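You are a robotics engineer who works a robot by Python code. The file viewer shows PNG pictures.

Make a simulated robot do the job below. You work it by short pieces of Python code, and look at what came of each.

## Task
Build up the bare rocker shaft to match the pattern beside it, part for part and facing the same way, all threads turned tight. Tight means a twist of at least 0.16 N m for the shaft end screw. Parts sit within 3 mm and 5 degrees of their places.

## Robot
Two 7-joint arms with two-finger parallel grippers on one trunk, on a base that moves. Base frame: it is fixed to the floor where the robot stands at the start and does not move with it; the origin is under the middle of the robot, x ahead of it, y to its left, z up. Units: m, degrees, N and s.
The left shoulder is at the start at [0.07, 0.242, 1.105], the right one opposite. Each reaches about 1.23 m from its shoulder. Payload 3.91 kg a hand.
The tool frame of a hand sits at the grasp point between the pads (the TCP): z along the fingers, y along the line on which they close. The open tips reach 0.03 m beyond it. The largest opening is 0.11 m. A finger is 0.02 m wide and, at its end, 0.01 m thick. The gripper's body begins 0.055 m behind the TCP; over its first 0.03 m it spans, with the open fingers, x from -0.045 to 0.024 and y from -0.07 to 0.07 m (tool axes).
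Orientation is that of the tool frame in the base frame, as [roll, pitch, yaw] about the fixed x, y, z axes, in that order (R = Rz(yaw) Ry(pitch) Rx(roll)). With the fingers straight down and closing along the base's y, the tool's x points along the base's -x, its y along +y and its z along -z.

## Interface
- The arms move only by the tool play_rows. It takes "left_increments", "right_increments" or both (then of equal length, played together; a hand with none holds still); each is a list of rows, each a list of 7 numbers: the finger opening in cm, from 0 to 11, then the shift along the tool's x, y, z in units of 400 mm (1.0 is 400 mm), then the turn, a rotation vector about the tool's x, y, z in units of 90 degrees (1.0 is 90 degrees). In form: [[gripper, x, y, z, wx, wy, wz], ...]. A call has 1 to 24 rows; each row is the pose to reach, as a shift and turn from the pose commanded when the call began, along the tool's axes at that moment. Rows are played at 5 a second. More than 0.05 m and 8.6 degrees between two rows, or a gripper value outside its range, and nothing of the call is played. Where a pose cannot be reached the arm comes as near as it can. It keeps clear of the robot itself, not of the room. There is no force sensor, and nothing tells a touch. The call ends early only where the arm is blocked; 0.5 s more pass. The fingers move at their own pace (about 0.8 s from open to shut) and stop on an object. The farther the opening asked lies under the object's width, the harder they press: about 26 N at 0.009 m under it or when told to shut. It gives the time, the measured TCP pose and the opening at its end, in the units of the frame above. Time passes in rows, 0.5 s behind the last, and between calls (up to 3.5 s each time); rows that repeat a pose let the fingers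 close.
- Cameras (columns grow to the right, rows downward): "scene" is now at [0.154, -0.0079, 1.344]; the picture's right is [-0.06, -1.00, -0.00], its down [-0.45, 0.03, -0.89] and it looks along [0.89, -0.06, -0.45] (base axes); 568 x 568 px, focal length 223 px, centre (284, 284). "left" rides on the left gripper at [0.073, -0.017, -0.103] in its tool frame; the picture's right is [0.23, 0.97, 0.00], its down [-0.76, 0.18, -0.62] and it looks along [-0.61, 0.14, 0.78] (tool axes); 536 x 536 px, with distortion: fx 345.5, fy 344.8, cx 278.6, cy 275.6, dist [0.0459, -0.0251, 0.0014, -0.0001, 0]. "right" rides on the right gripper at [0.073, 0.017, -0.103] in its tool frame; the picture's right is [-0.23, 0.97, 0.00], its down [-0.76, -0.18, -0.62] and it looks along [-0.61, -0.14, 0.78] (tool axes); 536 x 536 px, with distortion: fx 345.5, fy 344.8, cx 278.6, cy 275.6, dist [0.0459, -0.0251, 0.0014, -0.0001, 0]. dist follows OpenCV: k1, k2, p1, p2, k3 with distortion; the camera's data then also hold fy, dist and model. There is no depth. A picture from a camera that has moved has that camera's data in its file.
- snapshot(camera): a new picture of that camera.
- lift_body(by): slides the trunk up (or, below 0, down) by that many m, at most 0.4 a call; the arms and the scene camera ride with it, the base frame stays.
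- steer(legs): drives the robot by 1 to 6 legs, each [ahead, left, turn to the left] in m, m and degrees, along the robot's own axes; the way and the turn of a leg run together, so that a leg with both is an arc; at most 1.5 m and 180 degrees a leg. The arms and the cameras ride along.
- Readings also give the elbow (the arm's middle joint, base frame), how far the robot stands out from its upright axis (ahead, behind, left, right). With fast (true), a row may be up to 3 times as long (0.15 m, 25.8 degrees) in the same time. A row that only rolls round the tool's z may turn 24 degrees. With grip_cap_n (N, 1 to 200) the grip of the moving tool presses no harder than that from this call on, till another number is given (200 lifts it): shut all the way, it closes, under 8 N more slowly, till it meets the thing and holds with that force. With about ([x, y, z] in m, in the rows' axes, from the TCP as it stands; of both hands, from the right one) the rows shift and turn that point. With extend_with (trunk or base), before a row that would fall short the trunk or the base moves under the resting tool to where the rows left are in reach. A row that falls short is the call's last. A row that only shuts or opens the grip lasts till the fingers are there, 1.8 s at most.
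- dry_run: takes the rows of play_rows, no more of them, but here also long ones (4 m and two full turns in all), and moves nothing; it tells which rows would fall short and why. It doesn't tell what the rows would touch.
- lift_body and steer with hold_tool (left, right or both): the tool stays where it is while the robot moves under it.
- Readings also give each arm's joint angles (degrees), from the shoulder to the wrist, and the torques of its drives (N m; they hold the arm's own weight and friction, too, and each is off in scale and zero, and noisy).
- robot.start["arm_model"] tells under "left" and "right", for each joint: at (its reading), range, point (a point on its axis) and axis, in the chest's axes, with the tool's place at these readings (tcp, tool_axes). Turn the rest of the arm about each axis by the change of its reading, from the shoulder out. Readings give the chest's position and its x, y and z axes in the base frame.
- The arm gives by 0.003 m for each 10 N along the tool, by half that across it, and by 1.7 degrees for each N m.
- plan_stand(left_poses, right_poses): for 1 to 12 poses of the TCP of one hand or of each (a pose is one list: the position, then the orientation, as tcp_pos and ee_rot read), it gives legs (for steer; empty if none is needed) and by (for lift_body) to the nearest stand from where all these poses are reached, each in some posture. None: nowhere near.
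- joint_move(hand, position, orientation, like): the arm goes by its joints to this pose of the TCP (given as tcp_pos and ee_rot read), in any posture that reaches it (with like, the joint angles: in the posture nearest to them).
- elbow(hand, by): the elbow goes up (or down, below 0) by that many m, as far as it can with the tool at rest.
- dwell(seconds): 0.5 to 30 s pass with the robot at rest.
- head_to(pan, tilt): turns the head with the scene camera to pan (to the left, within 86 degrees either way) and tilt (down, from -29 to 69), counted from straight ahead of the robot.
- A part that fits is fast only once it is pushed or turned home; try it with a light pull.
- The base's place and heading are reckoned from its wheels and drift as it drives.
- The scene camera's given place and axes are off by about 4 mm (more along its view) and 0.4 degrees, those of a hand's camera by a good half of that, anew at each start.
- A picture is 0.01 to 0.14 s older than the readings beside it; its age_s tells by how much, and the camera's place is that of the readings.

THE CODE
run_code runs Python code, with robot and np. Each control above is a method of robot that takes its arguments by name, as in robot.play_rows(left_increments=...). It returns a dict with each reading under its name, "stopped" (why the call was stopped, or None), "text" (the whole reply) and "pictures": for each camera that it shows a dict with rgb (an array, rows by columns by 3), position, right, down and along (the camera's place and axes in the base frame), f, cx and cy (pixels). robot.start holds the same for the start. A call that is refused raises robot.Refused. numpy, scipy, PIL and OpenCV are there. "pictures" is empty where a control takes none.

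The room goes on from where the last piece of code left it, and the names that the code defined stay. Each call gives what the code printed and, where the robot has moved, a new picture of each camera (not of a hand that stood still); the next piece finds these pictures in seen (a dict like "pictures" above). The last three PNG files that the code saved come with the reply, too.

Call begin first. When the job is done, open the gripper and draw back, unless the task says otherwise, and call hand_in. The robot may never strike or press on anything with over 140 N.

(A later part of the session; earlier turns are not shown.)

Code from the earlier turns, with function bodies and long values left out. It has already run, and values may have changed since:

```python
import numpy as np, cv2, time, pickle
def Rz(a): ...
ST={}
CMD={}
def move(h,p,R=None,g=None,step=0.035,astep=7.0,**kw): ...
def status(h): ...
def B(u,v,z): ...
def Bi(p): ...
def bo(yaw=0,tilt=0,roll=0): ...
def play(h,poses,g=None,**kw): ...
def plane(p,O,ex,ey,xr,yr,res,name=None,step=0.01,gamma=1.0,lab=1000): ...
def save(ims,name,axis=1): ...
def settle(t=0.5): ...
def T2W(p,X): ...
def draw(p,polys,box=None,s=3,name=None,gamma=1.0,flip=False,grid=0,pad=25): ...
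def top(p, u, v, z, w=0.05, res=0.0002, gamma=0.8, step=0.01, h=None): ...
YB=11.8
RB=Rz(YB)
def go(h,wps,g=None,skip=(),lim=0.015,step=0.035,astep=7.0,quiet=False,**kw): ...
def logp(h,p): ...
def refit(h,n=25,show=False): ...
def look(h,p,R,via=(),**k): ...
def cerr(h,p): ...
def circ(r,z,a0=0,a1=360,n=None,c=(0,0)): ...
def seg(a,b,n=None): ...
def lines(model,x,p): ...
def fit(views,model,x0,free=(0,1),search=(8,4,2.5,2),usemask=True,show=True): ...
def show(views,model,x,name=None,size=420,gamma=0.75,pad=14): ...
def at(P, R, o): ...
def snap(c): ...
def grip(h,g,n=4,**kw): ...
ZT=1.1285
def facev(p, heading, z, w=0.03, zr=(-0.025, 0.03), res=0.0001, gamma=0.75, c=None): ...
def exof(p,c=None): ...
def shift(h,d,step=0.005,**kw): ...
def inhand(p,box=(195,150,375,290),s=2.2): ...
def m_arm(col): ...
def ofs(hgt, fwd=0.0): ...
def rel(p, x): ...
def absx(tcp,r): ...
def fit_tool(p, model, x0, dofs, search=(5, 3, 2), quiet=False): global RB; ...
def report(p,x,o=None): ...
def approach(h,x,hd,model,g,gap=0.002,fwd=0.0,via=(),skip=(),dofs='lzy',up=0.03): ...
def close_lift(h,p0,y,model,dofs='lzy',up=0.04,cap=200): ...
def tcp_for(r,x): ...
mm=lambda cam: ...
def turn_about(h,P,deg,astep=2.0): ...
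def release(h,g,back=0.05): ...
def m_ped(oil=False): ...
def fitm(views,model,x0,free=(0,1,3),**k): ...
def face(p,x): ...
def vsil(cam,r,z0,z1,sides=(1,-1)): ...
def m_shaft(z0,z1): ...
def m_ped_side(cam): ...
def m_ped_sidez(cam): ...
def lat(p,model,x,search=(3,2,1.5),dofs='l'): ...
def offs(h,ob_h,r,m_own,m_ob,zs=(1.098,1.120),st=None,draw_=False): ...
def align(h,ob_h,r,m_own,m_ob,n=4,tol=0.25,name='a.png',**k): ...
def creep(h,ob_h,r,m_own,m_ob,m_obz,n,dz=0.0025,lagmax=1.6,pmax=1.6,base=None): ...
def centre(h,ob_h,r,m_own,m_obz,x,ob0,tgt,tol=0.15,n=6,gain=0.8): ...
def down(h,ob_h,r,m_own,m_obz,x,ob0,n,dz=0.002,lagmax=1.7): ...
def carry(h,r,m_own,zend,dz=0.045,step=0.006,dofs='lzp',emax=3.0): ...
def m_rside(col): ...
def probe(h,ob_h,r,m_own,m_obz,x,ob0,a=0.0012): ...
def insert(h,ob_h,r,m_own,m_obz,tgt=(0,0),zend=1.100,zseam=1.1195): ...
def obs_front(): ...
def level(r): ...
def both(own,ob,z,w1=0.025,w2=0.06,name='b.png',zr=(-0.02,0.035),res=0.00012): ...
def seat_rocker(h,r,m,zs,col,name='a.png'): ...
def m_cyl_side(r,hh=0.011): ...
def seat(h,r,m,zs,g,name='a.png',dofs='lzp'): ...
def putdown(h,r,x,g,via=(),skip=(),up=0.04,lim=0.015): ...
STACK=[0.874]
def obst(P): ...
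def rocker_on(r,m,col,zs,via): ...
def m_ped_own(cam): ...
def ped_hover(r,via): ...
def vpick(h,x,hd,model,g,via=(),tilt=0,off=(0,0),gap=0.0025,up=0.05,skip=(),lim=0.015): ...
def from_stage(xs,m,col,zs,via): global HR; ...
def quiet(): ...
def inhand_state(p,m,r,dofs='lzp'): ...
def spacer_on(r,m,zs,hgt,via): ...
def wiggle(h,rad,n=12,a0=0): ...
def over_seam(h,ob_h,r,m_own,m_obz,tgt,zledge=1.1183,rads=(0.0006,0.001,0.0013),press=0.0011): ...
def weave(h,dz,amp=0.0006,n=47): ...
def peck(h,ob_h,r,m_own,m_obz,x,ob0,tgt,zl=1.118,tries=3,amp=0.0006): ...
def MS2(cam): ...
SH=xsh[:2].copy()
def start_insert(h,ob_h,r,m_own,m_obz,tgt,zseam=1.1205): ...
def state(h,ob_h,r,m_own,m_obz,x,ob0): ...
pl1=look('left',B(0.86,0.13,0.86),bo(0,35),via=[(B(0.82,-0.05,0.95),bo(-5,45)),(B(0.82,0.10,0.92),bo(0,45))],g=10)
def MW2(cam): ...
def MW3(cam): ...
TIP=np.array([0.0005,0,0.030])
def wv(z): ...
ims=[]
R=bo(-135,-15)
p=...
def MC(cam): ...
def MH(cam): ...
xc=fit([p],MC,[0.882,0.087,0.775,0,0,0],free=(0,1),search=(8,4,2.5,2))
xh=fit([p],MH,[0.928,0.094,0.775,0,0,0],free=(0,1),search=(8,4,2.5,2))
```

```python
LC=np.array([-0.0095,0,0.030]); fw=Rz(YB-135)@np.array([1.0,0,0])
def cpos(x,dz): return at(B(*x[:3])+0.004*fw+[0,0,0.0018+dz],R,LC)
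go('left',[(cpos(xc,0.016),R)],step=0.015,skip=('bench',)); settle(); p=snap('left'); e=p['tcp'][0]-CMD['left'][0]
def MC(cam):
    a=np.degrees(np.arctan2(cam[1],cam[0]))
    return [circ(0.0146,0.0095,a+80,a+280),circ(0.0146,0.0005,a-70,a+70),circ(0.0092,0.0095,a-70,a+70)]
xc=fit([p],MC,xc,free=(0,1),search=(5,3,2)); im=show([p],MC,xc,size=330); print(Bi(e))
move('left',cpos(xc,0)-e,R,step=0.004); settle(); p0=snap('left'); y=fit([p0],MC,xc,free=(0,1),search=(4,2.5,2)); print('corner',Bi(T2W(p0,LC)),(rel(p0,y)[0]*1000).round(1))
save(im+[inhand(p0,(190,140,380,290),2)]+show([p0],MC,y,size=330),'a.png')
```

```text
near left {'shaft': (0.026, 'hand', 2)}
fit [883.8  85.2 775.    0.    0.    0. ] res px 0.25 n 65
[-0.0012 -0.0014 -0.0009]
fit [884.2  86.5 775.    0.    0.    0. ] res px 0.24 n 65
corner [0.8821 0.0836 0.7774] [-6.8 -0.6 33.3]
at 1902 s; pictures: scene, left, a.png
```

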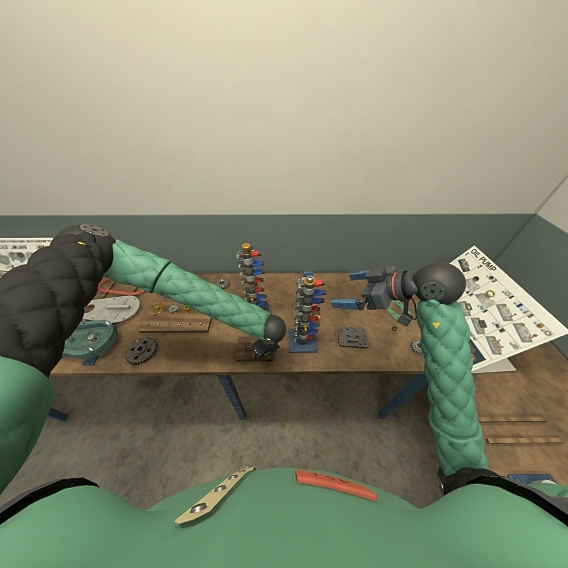

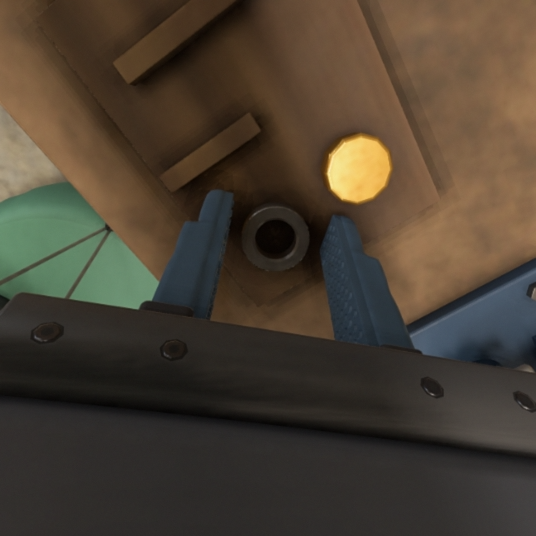

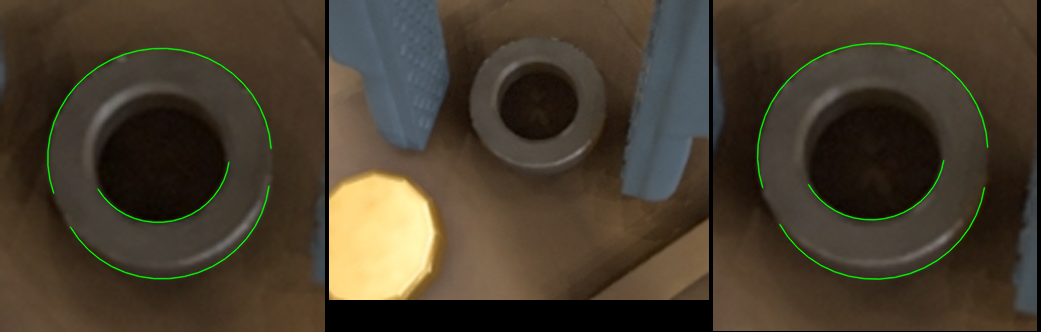

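```python
shift('left',[0,0,-0.0008]); settle(); p0=snap('left'); y=fit([p0],MC,y,free=(0,1),search=(4,2.5,2)); rc_=rel(p0,y)
w=grip('left',0,5,grip_cap_n=200); shift('left',[0,0,0.04],step=0.008); settle(); p=snap('left'); print(w,ST['left_grip_width'])
y=fit([p],MC,absx(p['tcp'],rc_),free=(0,1),search=(4,2.5,2)); HC=(rel(p,y)[0],bo(0,-15).T@RB); print((HC[0]*1000).round(1)); im=show([p],MC,y,size=330)
P_,R_=tcp_for(HC,[SH[0],SH[1],ZT+0.025,-90,0,0])
go('left',[(B(0.885,0.12,0.93),bo(-125,-15)),(B(0.89,0.16,1.15),bo(-100,-10)),(B(0.90,0.14,1.21),bo(-90,-12)),(B(0.93,0.0,1.21),R_),(P_,R_)],step=0.025,quiet=True,lim=0.012); settle(); p=snap('left'); logp('left',p); print(cerr('left',p)); refit('left',n=1); status('left')
move('left',*tcp_for(HC,[SH[0],SH[1],ZT+0.004,-90,0,0]),step=0.006); settle(); own=snap('left'); ob=snap('right'); print(cerr('left',own))
save(im+[top(own,SH[0],SH[1],ZT,w=0.03,res=0.00012,step=0.005),facev(ob,0,ZT,w=0.035,zr=(-0.03,0.03),res=0.00012)],'a.png')
```

```text
fit [884.1  86.5 775.    0.    0.    0. ] res px 0.24 n 65
0.0288 0.0288
fit [883.3  86.4 812.5   0.    0.1   0.1] res px 0.13 n 49
[-6.7 -0.3 33.3]
(array([ 1.3,  0.3, -0.7]), array([-0.04,  0.14, -0.14]))
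left tcp [0.9315 0.1296 1.1877] [-179.9, -14.9, 101.6] w 0.0288 err mm [0.7 0.5 1. ] deg [-0.05 -0.05 -0.03] 
  q [102.9, 16.5, -103.1, 111.2, 98.7, -91.8, 2.3] elbow [0.8161, 0.5576, 1.4818]
(array([-0.1,  0.1,  1.4]), array([ 0.05, -0.05,  0.22]))
at 1915 s; pictures: scene, left, a.png
```

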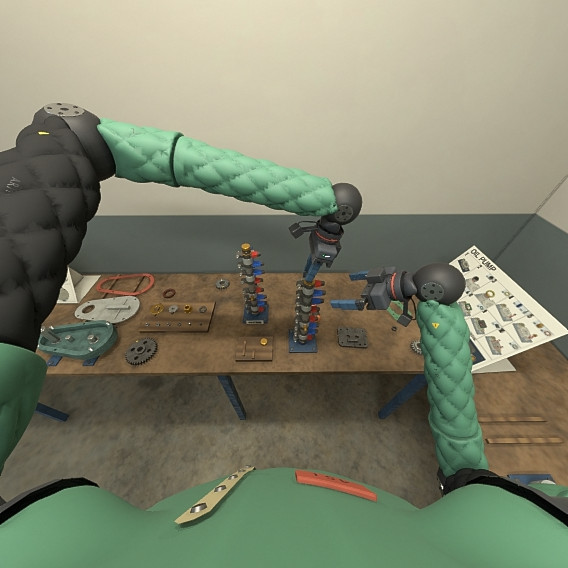

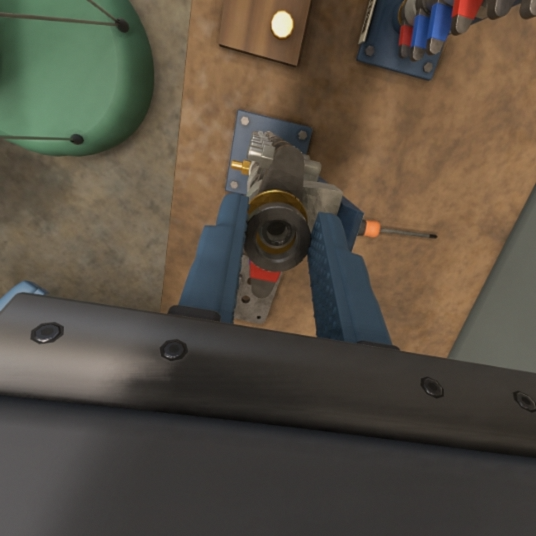

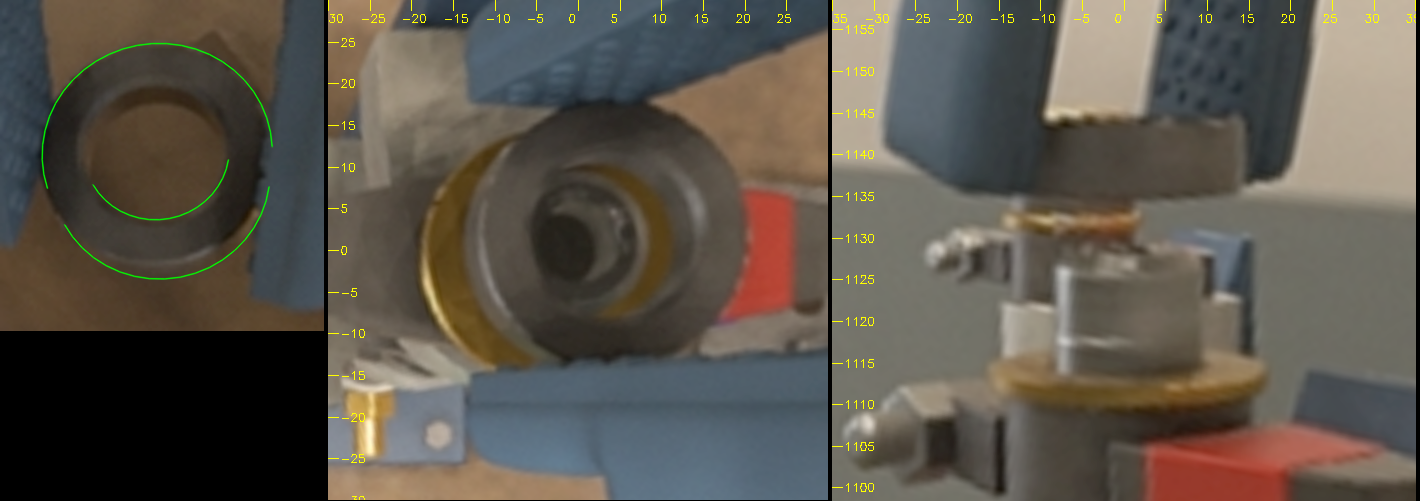

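```python
HW=HC; ims=[]
shift('left',B(0.0003,0,-0.0045),step=0.002); ims.append(wv(ZT))
own=snap('left'); xcc=absx(own['tcp'],HC); print(xcc)
def MWS(cam): return [circ(0.0166,0.0015,60,150)]
xs_=fit([own],MWS,[SH[0],SH[1],1.1115,0,0,0],free=(0,1),search=(4,2.5,2))
ims.append(draw(own,lines(MC,xcc,own)+[np.array([B(xcc[0],xcc[1],xcc[2])+RB@a for a in circ(0.0092,0)])],None,5,gamma=0.65,flip=True,pad=10)); ims.append(draw(own,[np.array([B(xcc[0],xcc[1],xcc[2])])],(235,190,320,275),6,gamma=0.6,flip=True))
save(ims,'a.png')
```

```text
1.128 [-1.5  0.3 -0.2]
[  0.9348  -0.0618   1.1278 -89.7919   0.006   -0.0346]
fit [ 937.   -61.8 1111.5    0.     0.     0. ] res px 0.53 n 13
at 1916 s; pictures: scene, left, a.png
```

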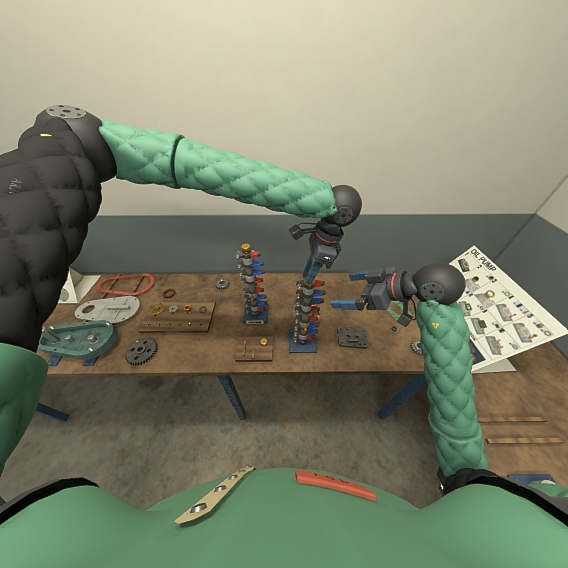

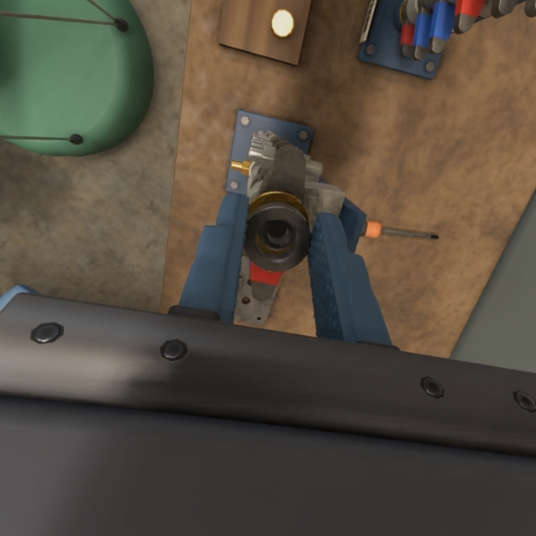

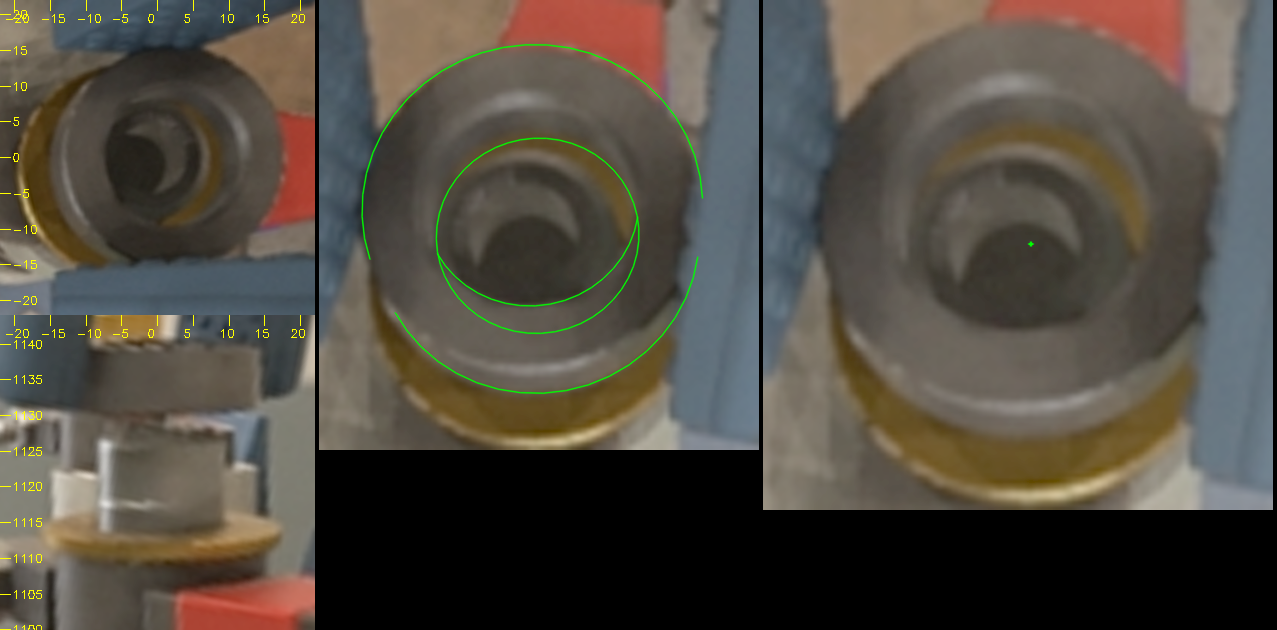

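```python
HC=(HC[0]+HC[1]@np.array([0,0,0.002]),HC[1]); HW=HC; ims=[]
shift('left',B(0.0007,-0.0002,-0.003),step=0.002); ims.append(wv(1.137))
shift('left',B(0,0,-0.003),step=0.002); ims.append(wv(1.134))
shift('left',B(0,0,-0.0035),step=0.002); ims.append(wv(1.130))
save(ims,'a.png')
```

```text
1.127 [-0.8  0.1  0. ]
1.124 [-0.9  0.3  0.6]
1.1205 [-0.2  0.3  1. ]
at 1920 s; pictures: scene, left, a.png
```

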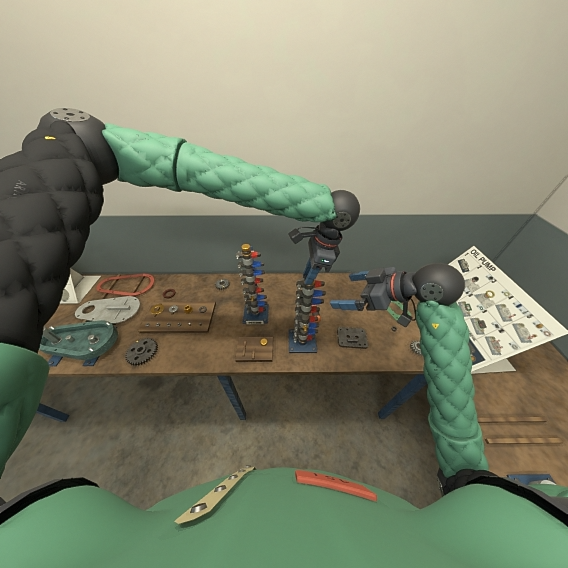

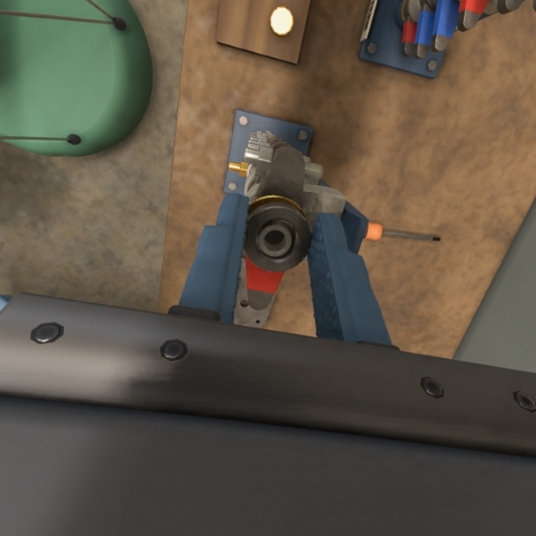

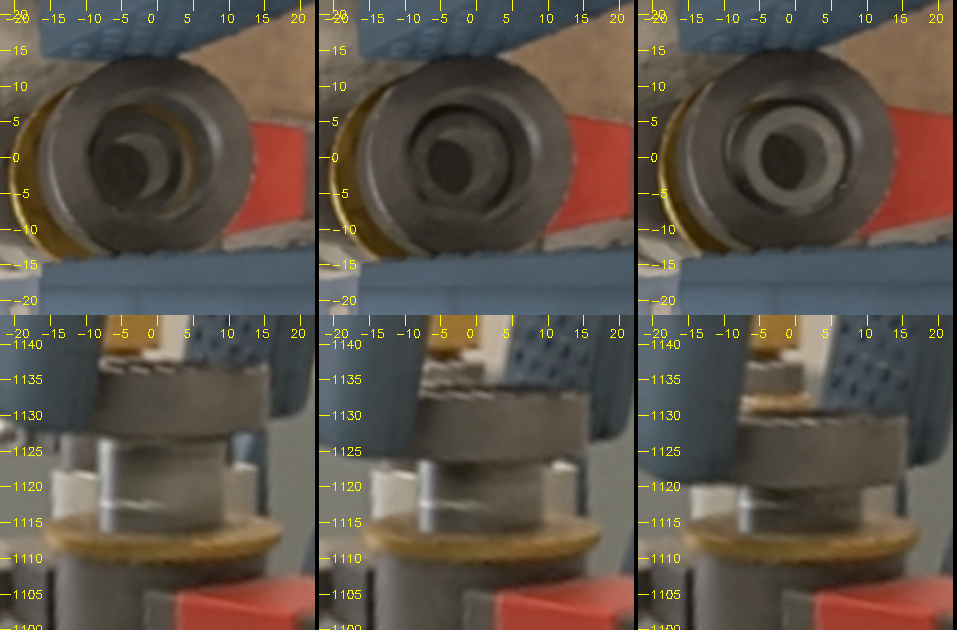

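```python
ims=[]
weave('left',0.0042,0.0005,n=35); ims.append(wv(1.126))
save(ims,'a.png')
```

```text
1.1163 [-0.6 -0.1 -0.4]
at 1928 s; pictures: scene, left, a.png
```

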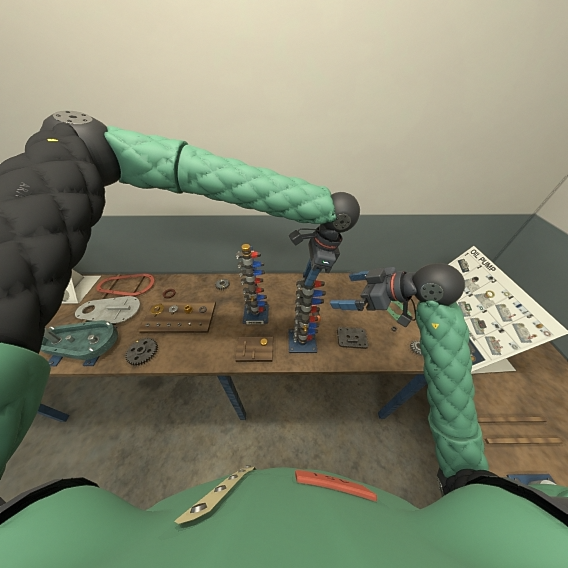

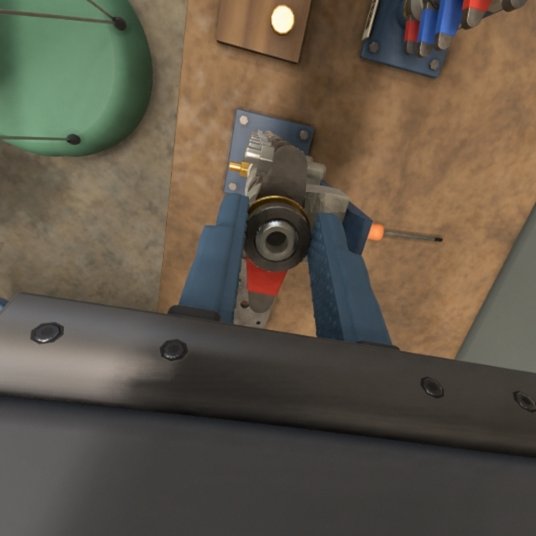

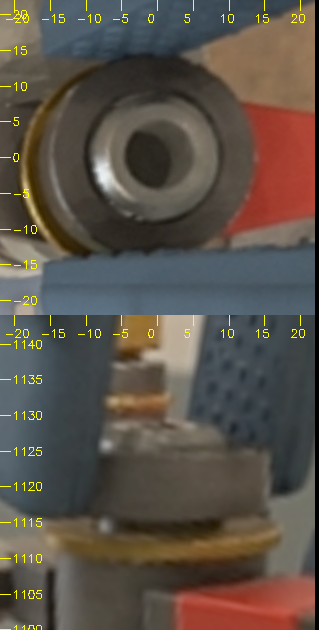

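```python
ims=[]
shift('left',B(0,0,-0.0014),step=0.001); ims.append(wv(1.124))
grip('left',3.7,4,grip_cap_n=200); ims.append(wv(1.124))
shift('left',[0,0,0.05],step=0.008); ims.append(wv(1.124)); STACK[0]=1.124
save(ims,'a.png')
```

```text
1.1149 [-0.9  1.3  0. ]
1.1149 [-0.6  1.2 -0.5]
1.1649 [-2.7 -1.2 -0.5]
at 1933 s; pictures: scene, left, a.png
```

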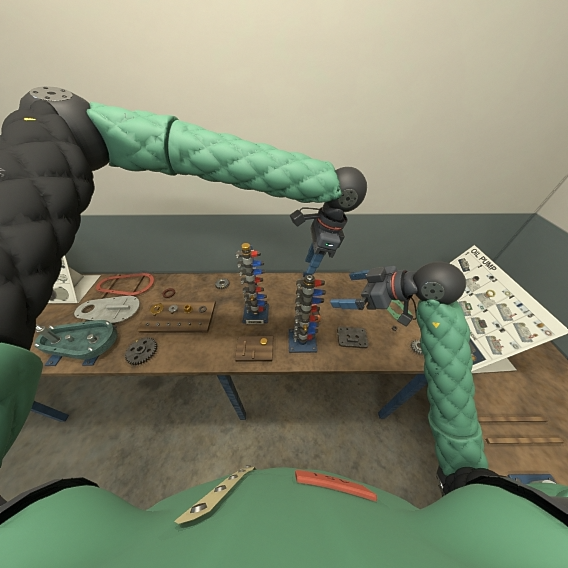

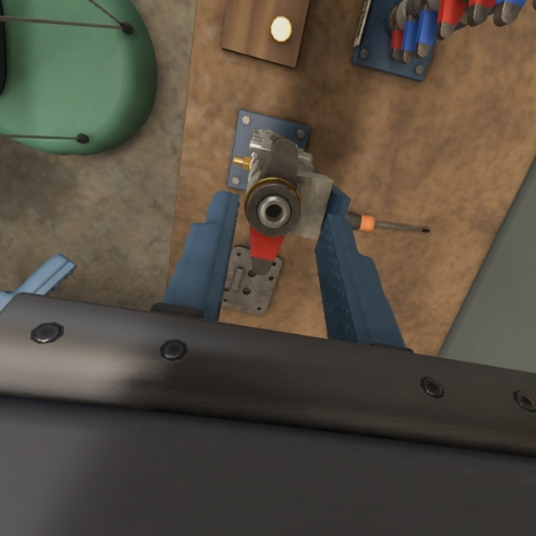

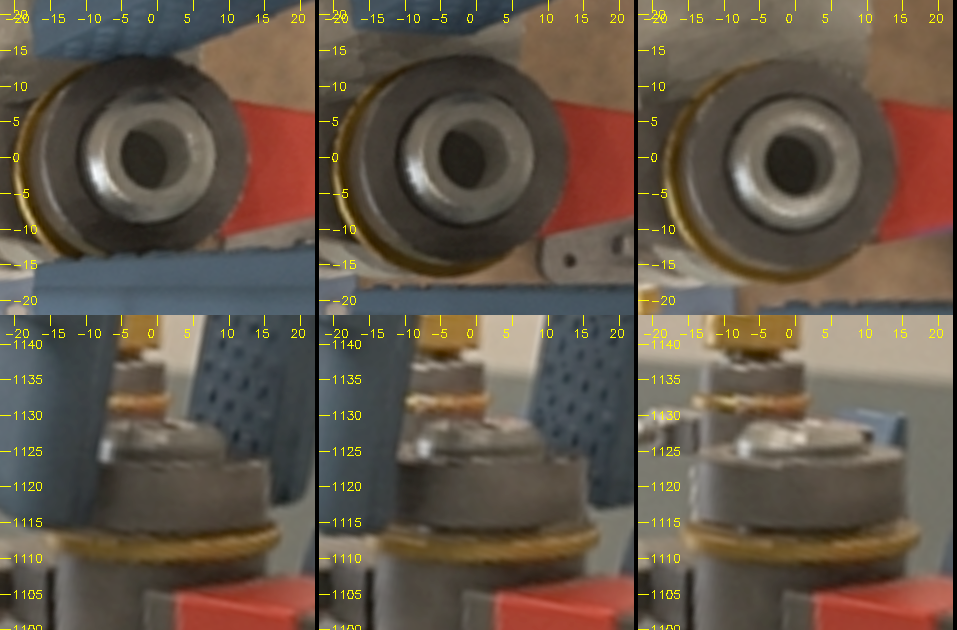

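```python
R=bo(-90,0)
p=look('left',at(B(0.927,0.095,0.803),R,TIP),R,via=[(B(0.92,0.06,1.21),bo(-90,-10)),(B(0.91,0.14,1.15),bo(-90,0)),(B(0.92,0.11,0.92),R)],g=4.0); refit('left',n=1); status('left')
save([top(p,0.927,0.095,0.787,w=0.022,res=0.00008,step=0.005,gamma=1.0)],'a.png')
```

```text
left tcp [0.8892 0.2835 0.8322] [-179.9, -0.2, 102.0] w 0.0398 err mm [ 0.  -0.3  0.1] deg [ 0.01  0.03 -0.05] 
  q [77.2, 34.0, -115.5, 110.8, 66.1, -64.5, -4.8] elbow [0.7183, 0.6951, 1.2559]
at 1938 s; pictures: scene, left, a.png
```

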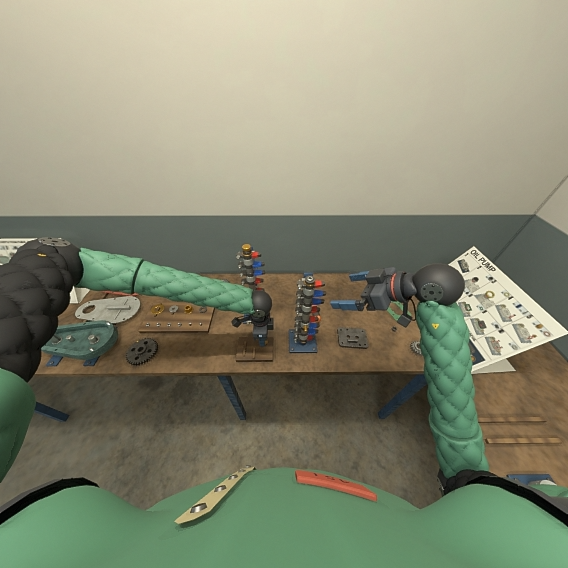

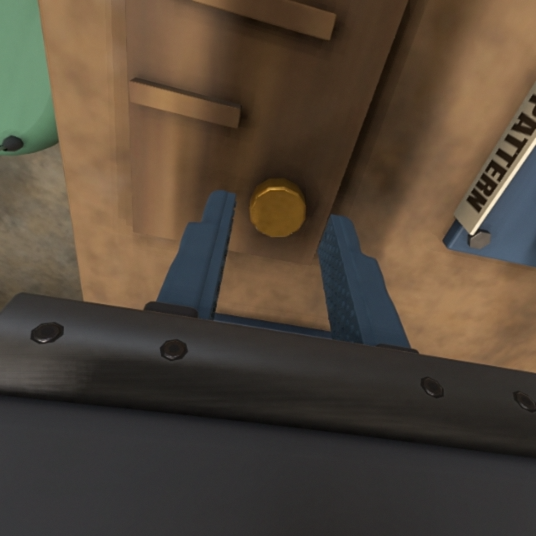

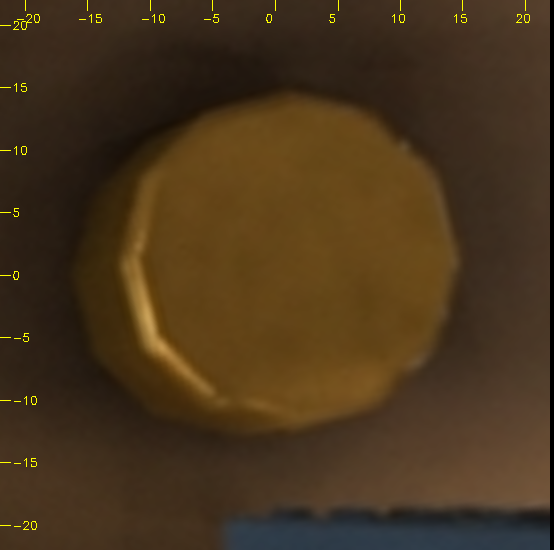

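```python
def m_head(cam):
    a=np.degrees(np.arctan2(cam[1],cam[0])); r=0.0132
    return [circ(r,0.0115,a+85,a+275),circ(r,0.0005,a-70,a+70)]
m_head.ring=True
xh=fit([p],m_head,[0.9282,0.0935,0.775,0,0,0],free=(0,1),search=(3,2,1.5)); print(fit([p,pl1],m_head,xh,free=(0,1,2),search=(4,2.5,1.5)))
R=bo(-105,0); T0=np.array([0,0,0.030])
move('left',at(B(xh[0],xh[1],0.792),R,T0),R,step=0.006); settle(); p=snap('left'); xh=fit([p],m_head,xh,free=(0,1),search=(4,2.5,1.5)); e=p['tcp'][0]-CMD['left'][0]; print(Bi(e))
move('left',at(B(xh[0],xh[1],0.7772),R,T0)-e,R,step=0.004); settle(); p0=snap('left'); y=fit([p0],m_head,xh,free=(0,1),search=(4,2.5,1.5)); print('tip',Bi(T2W(p0,T0)),(rel(p0,y)[0]*1000).round(1))
save(show([p0],m_head,y,size=330)+[inhand(p0,(190,140,380,290),2)],'a.png')
```

```text
fit [928.3  93.3 775.    0.    0.    0. ] res px 0.22 n 45
fit [928.2  94.1 776.3   0.    0.    0. ] res px 0.28 n 90
[0.9282 0.0941 0.7763 0.     0.     0.    ]
fit [926.9  92.9 775.    0.    0.    0. ] res px 0.22 n 45
[-0.0016 -0.0015  0.0006]
fit [928.   93.3 775.    0.    0.    0. ] res px 0.22 n 45
tip [0.9268 0.0923 0.7782] [ 1.4  0.9 33.2]
at 1942 s; pictures: scene, left, a.png
```

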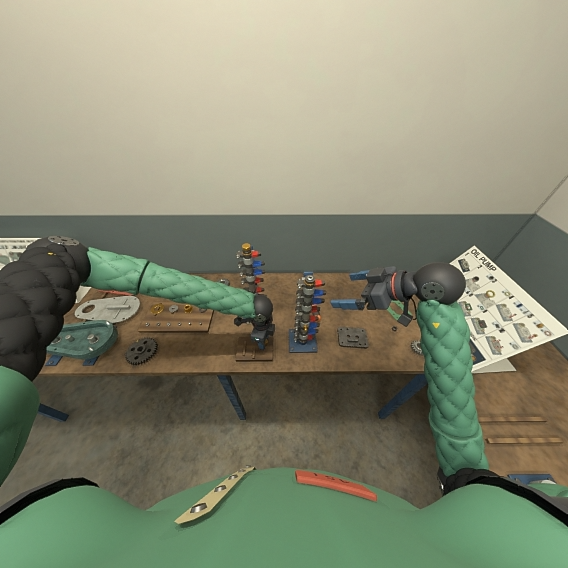

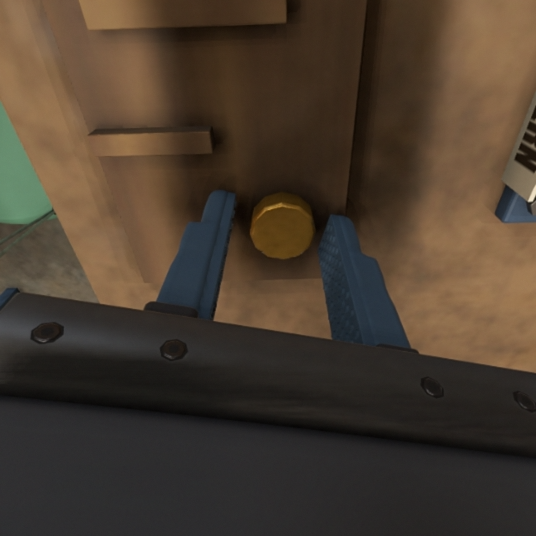

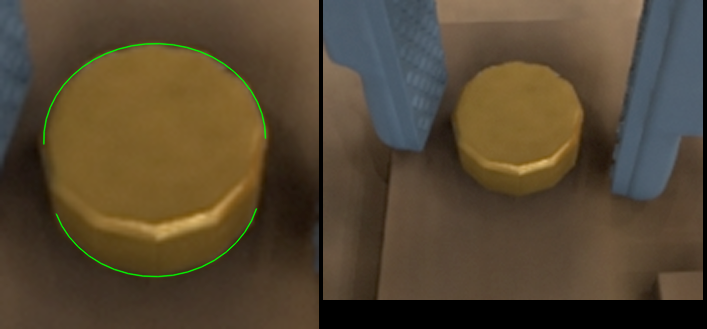

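```python
shift('left',R@np.array([0.0015,0.0008,0.001]),step=0.002); settle(); p0=snap('left'); y=fit([p0],m_head,y,free=(0,1),search=(4,2.5,1.5)); rs=rel(p0,y); print('tip',Bi(T2W(p0,T0)),(rs[0]*1000).round(1))
w=grip('left',0,5,grip_cap_n=200); print(w)
shift('left',[0,0,0.004],step=0.001); settle(); pa=snap('left'); print(cerr('left',pa))
shift('left',[0,0,0.021],step=0.003); settle(); pb=snap('left'); print(cerr('left',pb),ST['left_grip_width'])
y=fit([pb],m_head,absx(pb['tcp'],rs),free=(0,1),search=(4,2.5,1.5)); print((rel(pb,y)[0]*1000).round(1))
save([inhand(pa,(190,110,380,290),2.2),inhand(pb,(190,110,380,290),2.2)],'a.png')
```

```text
fit [927.7  94.  775.    0.    0.    0. ] res px 0.25 n 45
tip [0.9274 0.0939 0.7759] [ 0.2  0.2 30.9]
0.0266
(array([-1.2, -1.8, -0.7]), array([-0.23,  0.04,  0.07]))
(array([-2.8, -1.7,  1.7]), array([-0.22,  0.02,  0.05])) 0.0266
fit [926.7  94.7 801.5  -0.    0.1   0. ] res px 0.51 n 31
[ 0.8 -0.3 30.9]
at 1948 s; pictures: scene, left, a.png
```

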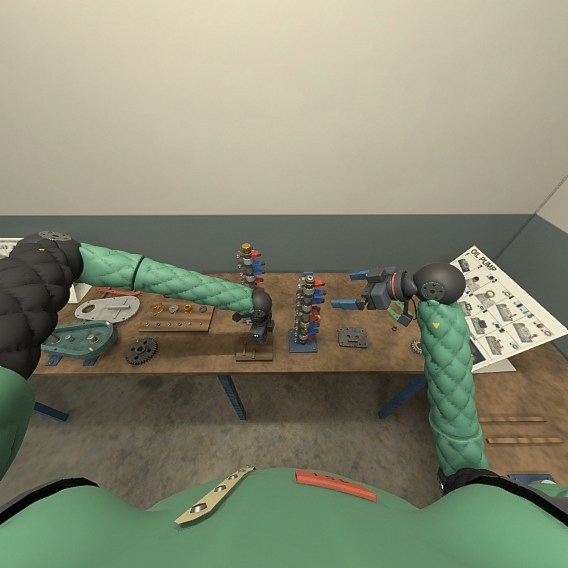

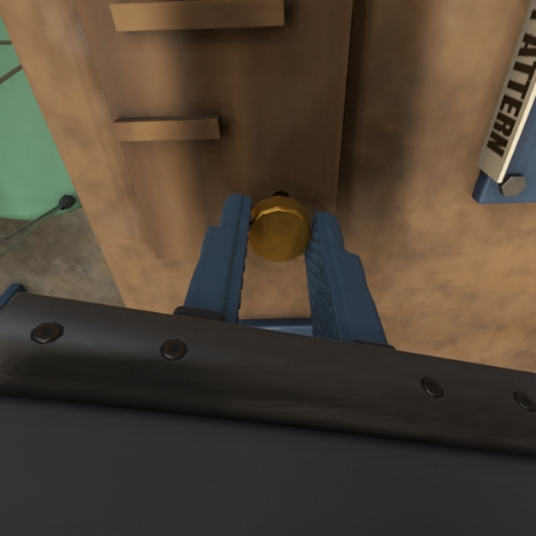

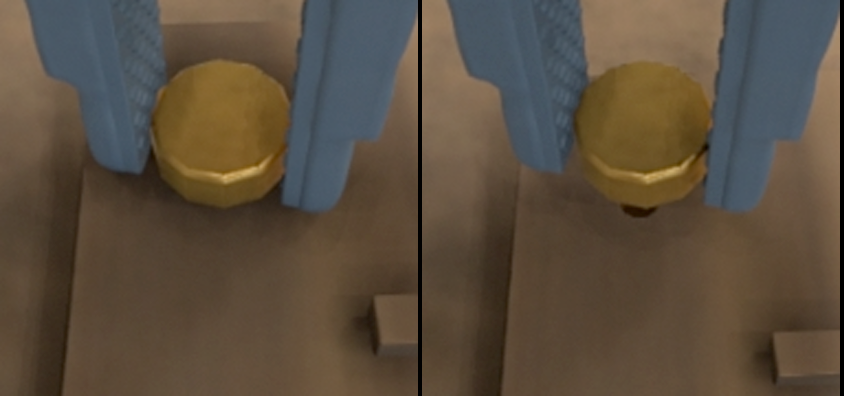

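```python
HE=(rel(pb,y)[0],None); OE=HE[0].copy(); R=bo(-35,0)
go('left',[(B(0.92,0.11,0.92),bo(-100,0)),(B(0.90,0.15,1.15),bo(-90,0)),(B(0.91,0.12,1.23),bo(-80,0)),(B(0.93,0.0,1.23),bo(-50,0)),(at(B(SH[0],SH[1],ZT+0.035),R,OE),R)],step=0.025,quiet=True); settle(); p=snap('left'); logp('left',p); print(cerr('left',p)); refit('left',n=1); status('left')
move('left',at(B(SH[0],SH[1],ZT+0.028),R,OE),R,step=0.005); settle(); own=snap('left'); ob=snap('right'); print(cerr('left',own))
save([top(own,SH[0],SH[1],1.124,w=0.035,res=0.00014,step=0.005),facev(ob,0,ZT,w=0.025,zr=(-0.015,0.045),res=0.00009)],'a.png')
```

```text
(array([-0.9, -1.6,  0.8]), array([-0.31, -0.08,  0.09]))
left tcp [0.9296 0.1288 1.1953] [-179.7, 0.2, 156.8] w 0.0266 err mm [ 0.3 -0.1  0.1] deg [-0.06  0.07 -0.09] 
  q [104.1, 22.1, -102.9, 115.3, 98.3, -77.3, 56.0] elbow [0.7889, 0.6043, 1.4929]
(array([-3.2,  0.6,  1.5]), array([ 0.14, -0.01,  0.04]))
at 1957 s; pictures: scene, left, a.png
```

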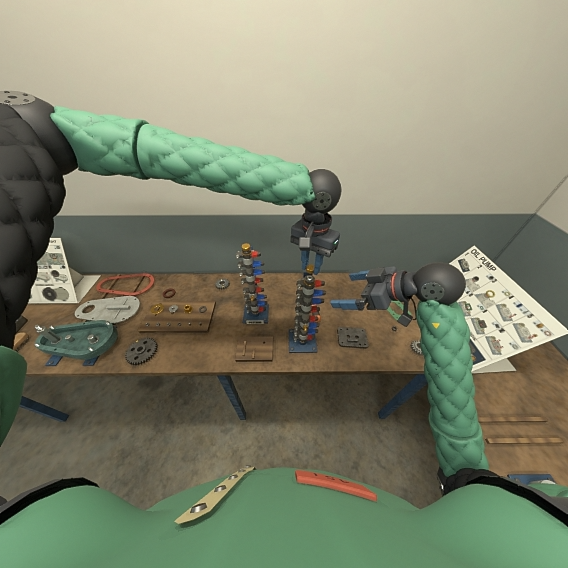

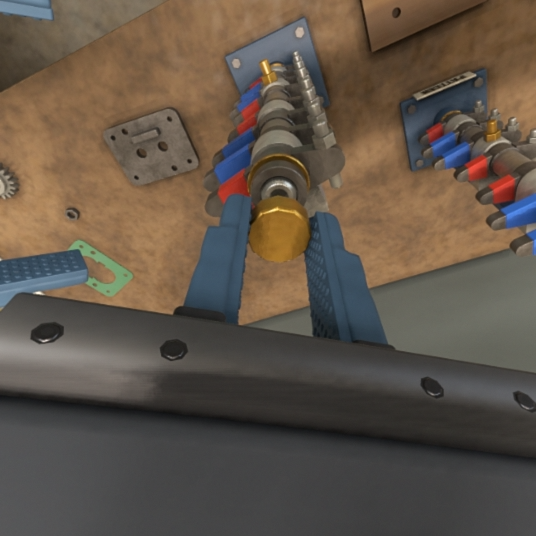

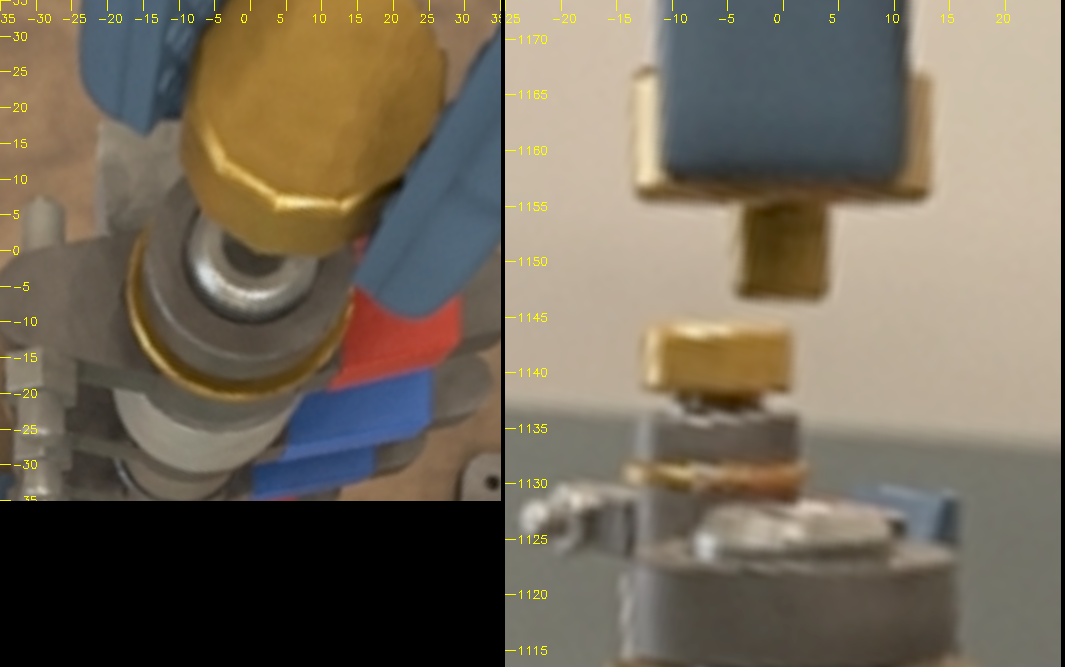

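```python
code='''
def m_head_side(cam): return vsil(cam,0.0134,0.0015,0.010)+[]
def m_shank(cam):
    a=np.arctan2(cam[1],cam[0]); ex=np.array([-np.sin(a),np.cos(a),0])
    return vsil(cam,0.004,-0.0075,-0.002)+[seg(-0.0028*ex-[0,0,0.009],0.0028*ex-[0,0,0.009],5)]
def m_col_own(cam):
    a=np.degrees(np.arctan2(cam[1],cam[0])); return [circ(0.0166,0.001,a-70,a+70)]
def m_col_side(cam): return vsil(cam,0.0146,1.1165,1.1225)
def scr_off(dr=True):
    settle(0.6); own=snap('left'); ob=snap('right'); t=Bi(T2W(own,OE))
    xw_=fit_tool(own,m_col_own,[SH[0],SH[1],1.1115,0,0,0],'lf',search=(5,3,2,1.5)); xs_=np.r_[t,0,0,0]
    d=B(*xw_[:3])-B(*t); d[2]=0
    return own,ob,Bi(d)*1000,t,xw_
'''
exec(code); open('lib.py','a').write(code)
shift('left',B(0.0014,-0.0004,-0.015),step=0.004)
own,ob,d,t,xw_=scr_off(); print(d,t,cerr('left',own))
save(show([own],m_col_own,xw_,size=330,pad=30)+[facev(ob,0,ZT,w=0.02,zr=(-0.015,0.03),res=0.00007)],'a.png')
```

```text
[ 1.7448 -1.7192  0.    ] [ 0.9348 -0.0612  1.1429] (array([-2.6,  1.2,  1.4]), array([ 0.19, -0.01,  0.03]))
at 1958 s; pictures: scene, left, a.png
```

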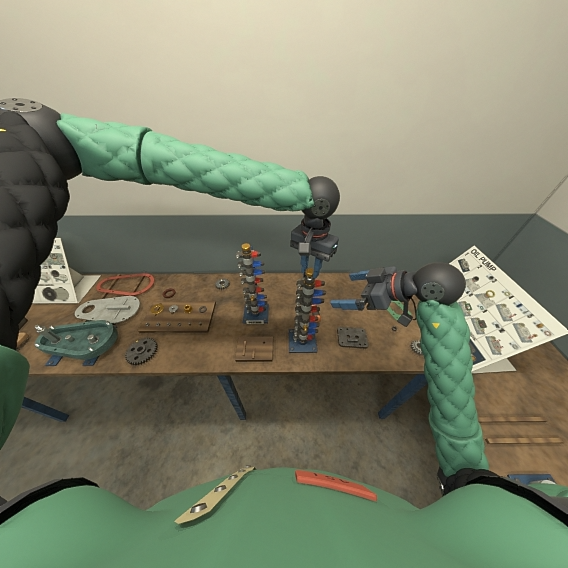

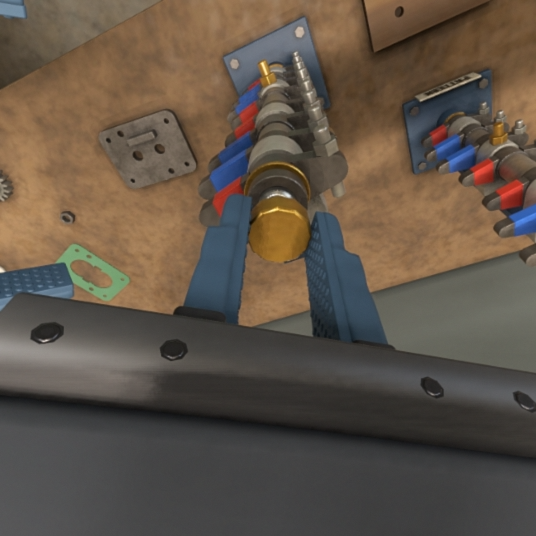

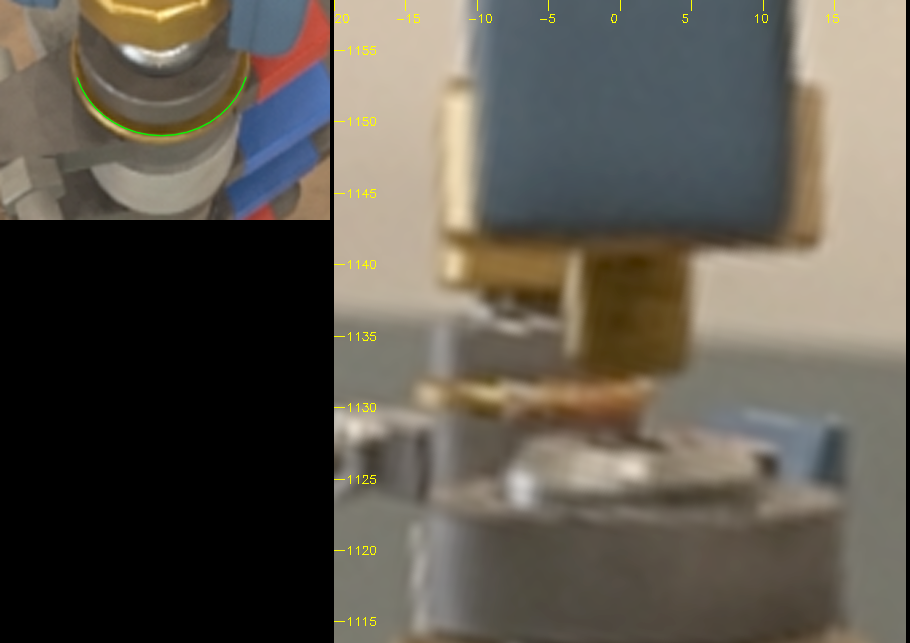

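```python
shift('left',B(0.0000,-0.0005,0),step=0.002)
ob=look('right',B(0.955,-0.175,1.135),bo(98,60),via=[(B(0.90,-0.19,1.145),bo(75,55))],g=11); status('right')
own=snap('left')
def ownv(own):
    hd=np.degrees(np.arctan2(*Bi(own['tcp'][1][:,1])[1::-1]))-90; t=T2W(own,OE); t[2]=1.124
    return plane(own,t,-own['tcp'][1][:,1]*[1,1,0],-own['tcp'][1][:,0]*[1,1,0],(-0.025,0.025),(-0.028,0.022),0.0001,step=0.005,gamma=0.7)
save([ownv(own),facev(ob,0,ZT,w=0.02,zr=(-0.015,0.03),res=0.00007)],'a.png'); print(Bi(own['position']-T2W(own,OE)))
```

```text
near right {'shaft': (0.037, 'hand', 6)}
right tcp [0.9711 0.0257 1.1343] [179.6, 59.8, -70.8] w 0.1097 err mm [ 0.4  1.5 -0.6] deg [-0.24  0.11 -0.23] 
  q [20.3, 29.2, -7.4, 117.9, -83.7, 96.9, 131.7] elbow [0.6787, -0.3519, 0.9406]
[-0.0704  0.0269  0.132 ]
at 1962 s; pictures: scene, right, a.png
```

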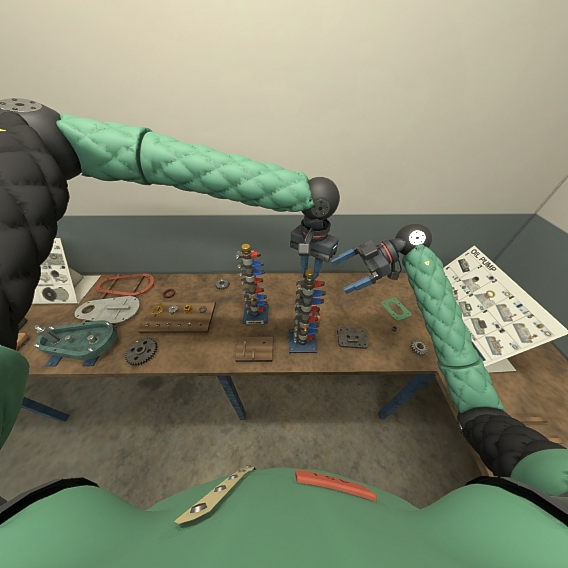

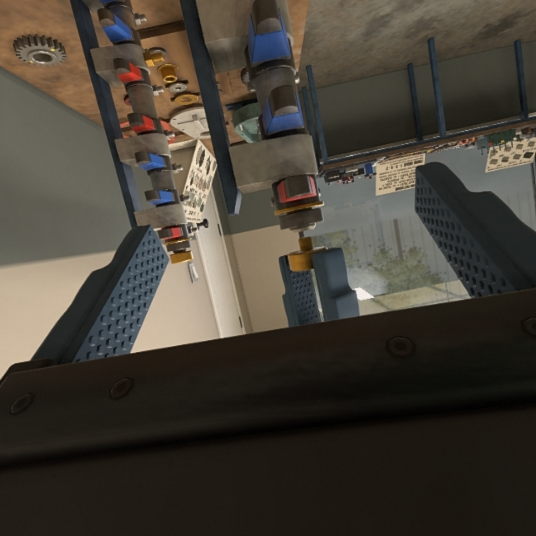

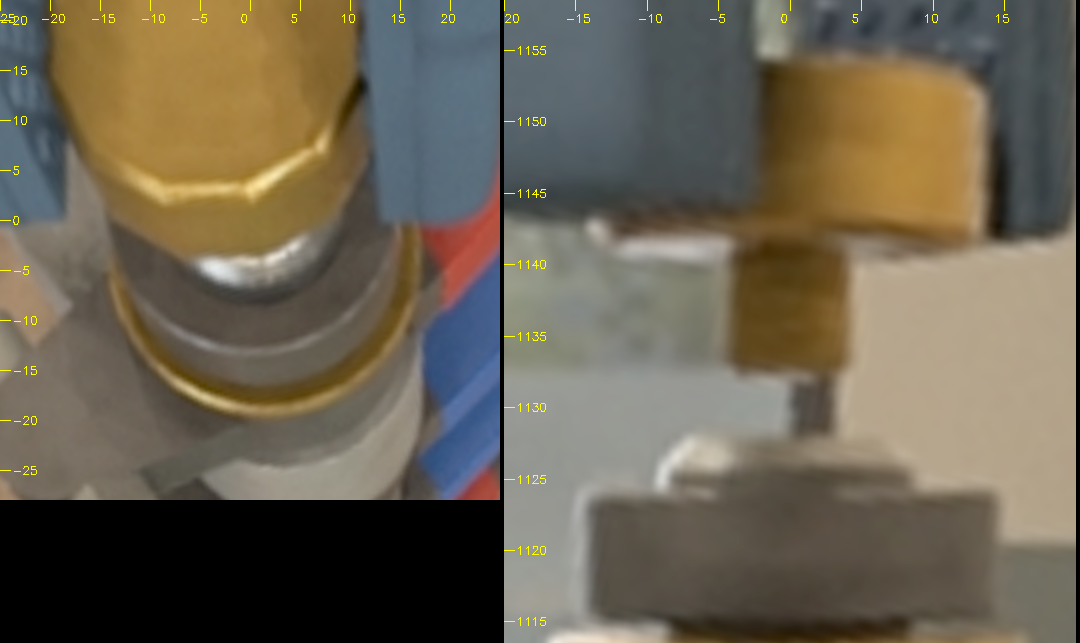

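```python
shift('left',B(0,-0.0004,0),step=0.002)
def axis(): return CMD['left'][0]+CMD['left'][1]@OE
def tq(n=3):
    T=[]
    for i in range(n): settle(0.5); T.append(ST['left_joint torques'])
    return np.array(T)
def heading(): return np.degrees(np.arctan2(*Bi(CMD['left'][1][:,1])[1::-1]))-90
def spin(deg,dz=0.0,astep=7.5,**kw):
    P=axis(); p,R=CMD['left']; n=max(1,int(np.ceil(abs(deg)/astep)))
    return play('left',[(P+Rz(deg*i/n)@(p-P)+[0,0,dz*i/n],Rz(deg*i/n)@R) for i in range(1,n+1)],**kw)
print(heading(),tq()[:,6],ST['left_joint angles'],[l for l in ST['text'].split('\n') if 'allow' in l])
for d in(45,45,-10,-10,-10,25):
    spin(d); t0=ST['left_joint torques'][6]; print(round(heading()),t0,tq()[:,6],ST['left_joint angles'],cerr('left',snap('left')))
own=snap('left'); ob=snap('right'); save([ownv(own),facev(ob,0,ZT,w=0.02,zr=(-0.015,0.03),res=0.00007)],'a.png')
```

```text
-35.00000000000001 [-0.42 -0.78 -0.4 ] [102.8, 21.9, -104.0, 115.5, 96.5, -76.8, 56.5] ["left joints allow a turn about the tool's z of: [220.0, -120.0]"]
10 -0.34 [-0.75 -0.43 -0.6 ] [104.4, 21.5, -105.8, 115.4, 97.4, -75.1, 100.9] (array([-2.8,  1. ,  0.4]), array([ 0.1 ,  0.04, -0.29]))
55 -0.64 [-0.41 -0.34 -0.44] [106.4, 20.9, -108.1, 115.5, 98.7, -72.8, 145.6] (array([-2.4,  1.8,  0.9]), array([ 0.12,  0.16, -0.36]))
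45 -0.35 [-0.12 -0.51 -0.52] [105.8, 21.0, -107.5, 115.5, 98.0, -73.6, 136.3] (array([-2.4,  1.1,  1.4]), array([ 0.33, -0.2 ,  0.06]))
35 -0.11 [-0.34 -0.46 -0.54] [105.1, 21.2, -106.7, 115.5, 97.7, -74.2, 126.3] (array([-2.3,  1.5,  1.2]), array([ 0.25, -0.08, -0.15]))
25 -0.4 [-0.47 -0.87 -0.49] [105.0, 21.3, -106.5, 115.5, 97.8, -74.6, 116.2] (array([-2.,  2.,  2.]), array([ 0.31, -0.07, -0.18]))
50 -0.5 [-0.31 -0.62 -0.48] [106.2, 21.0, -107.6, 115.5, 98.6, -73.4, 140.8] (array([-2. ,  1.3,  0.4]), array([ 0.18, -0.01, -0.26]))
at 1980 s; pictures: scene, left, a.png
```

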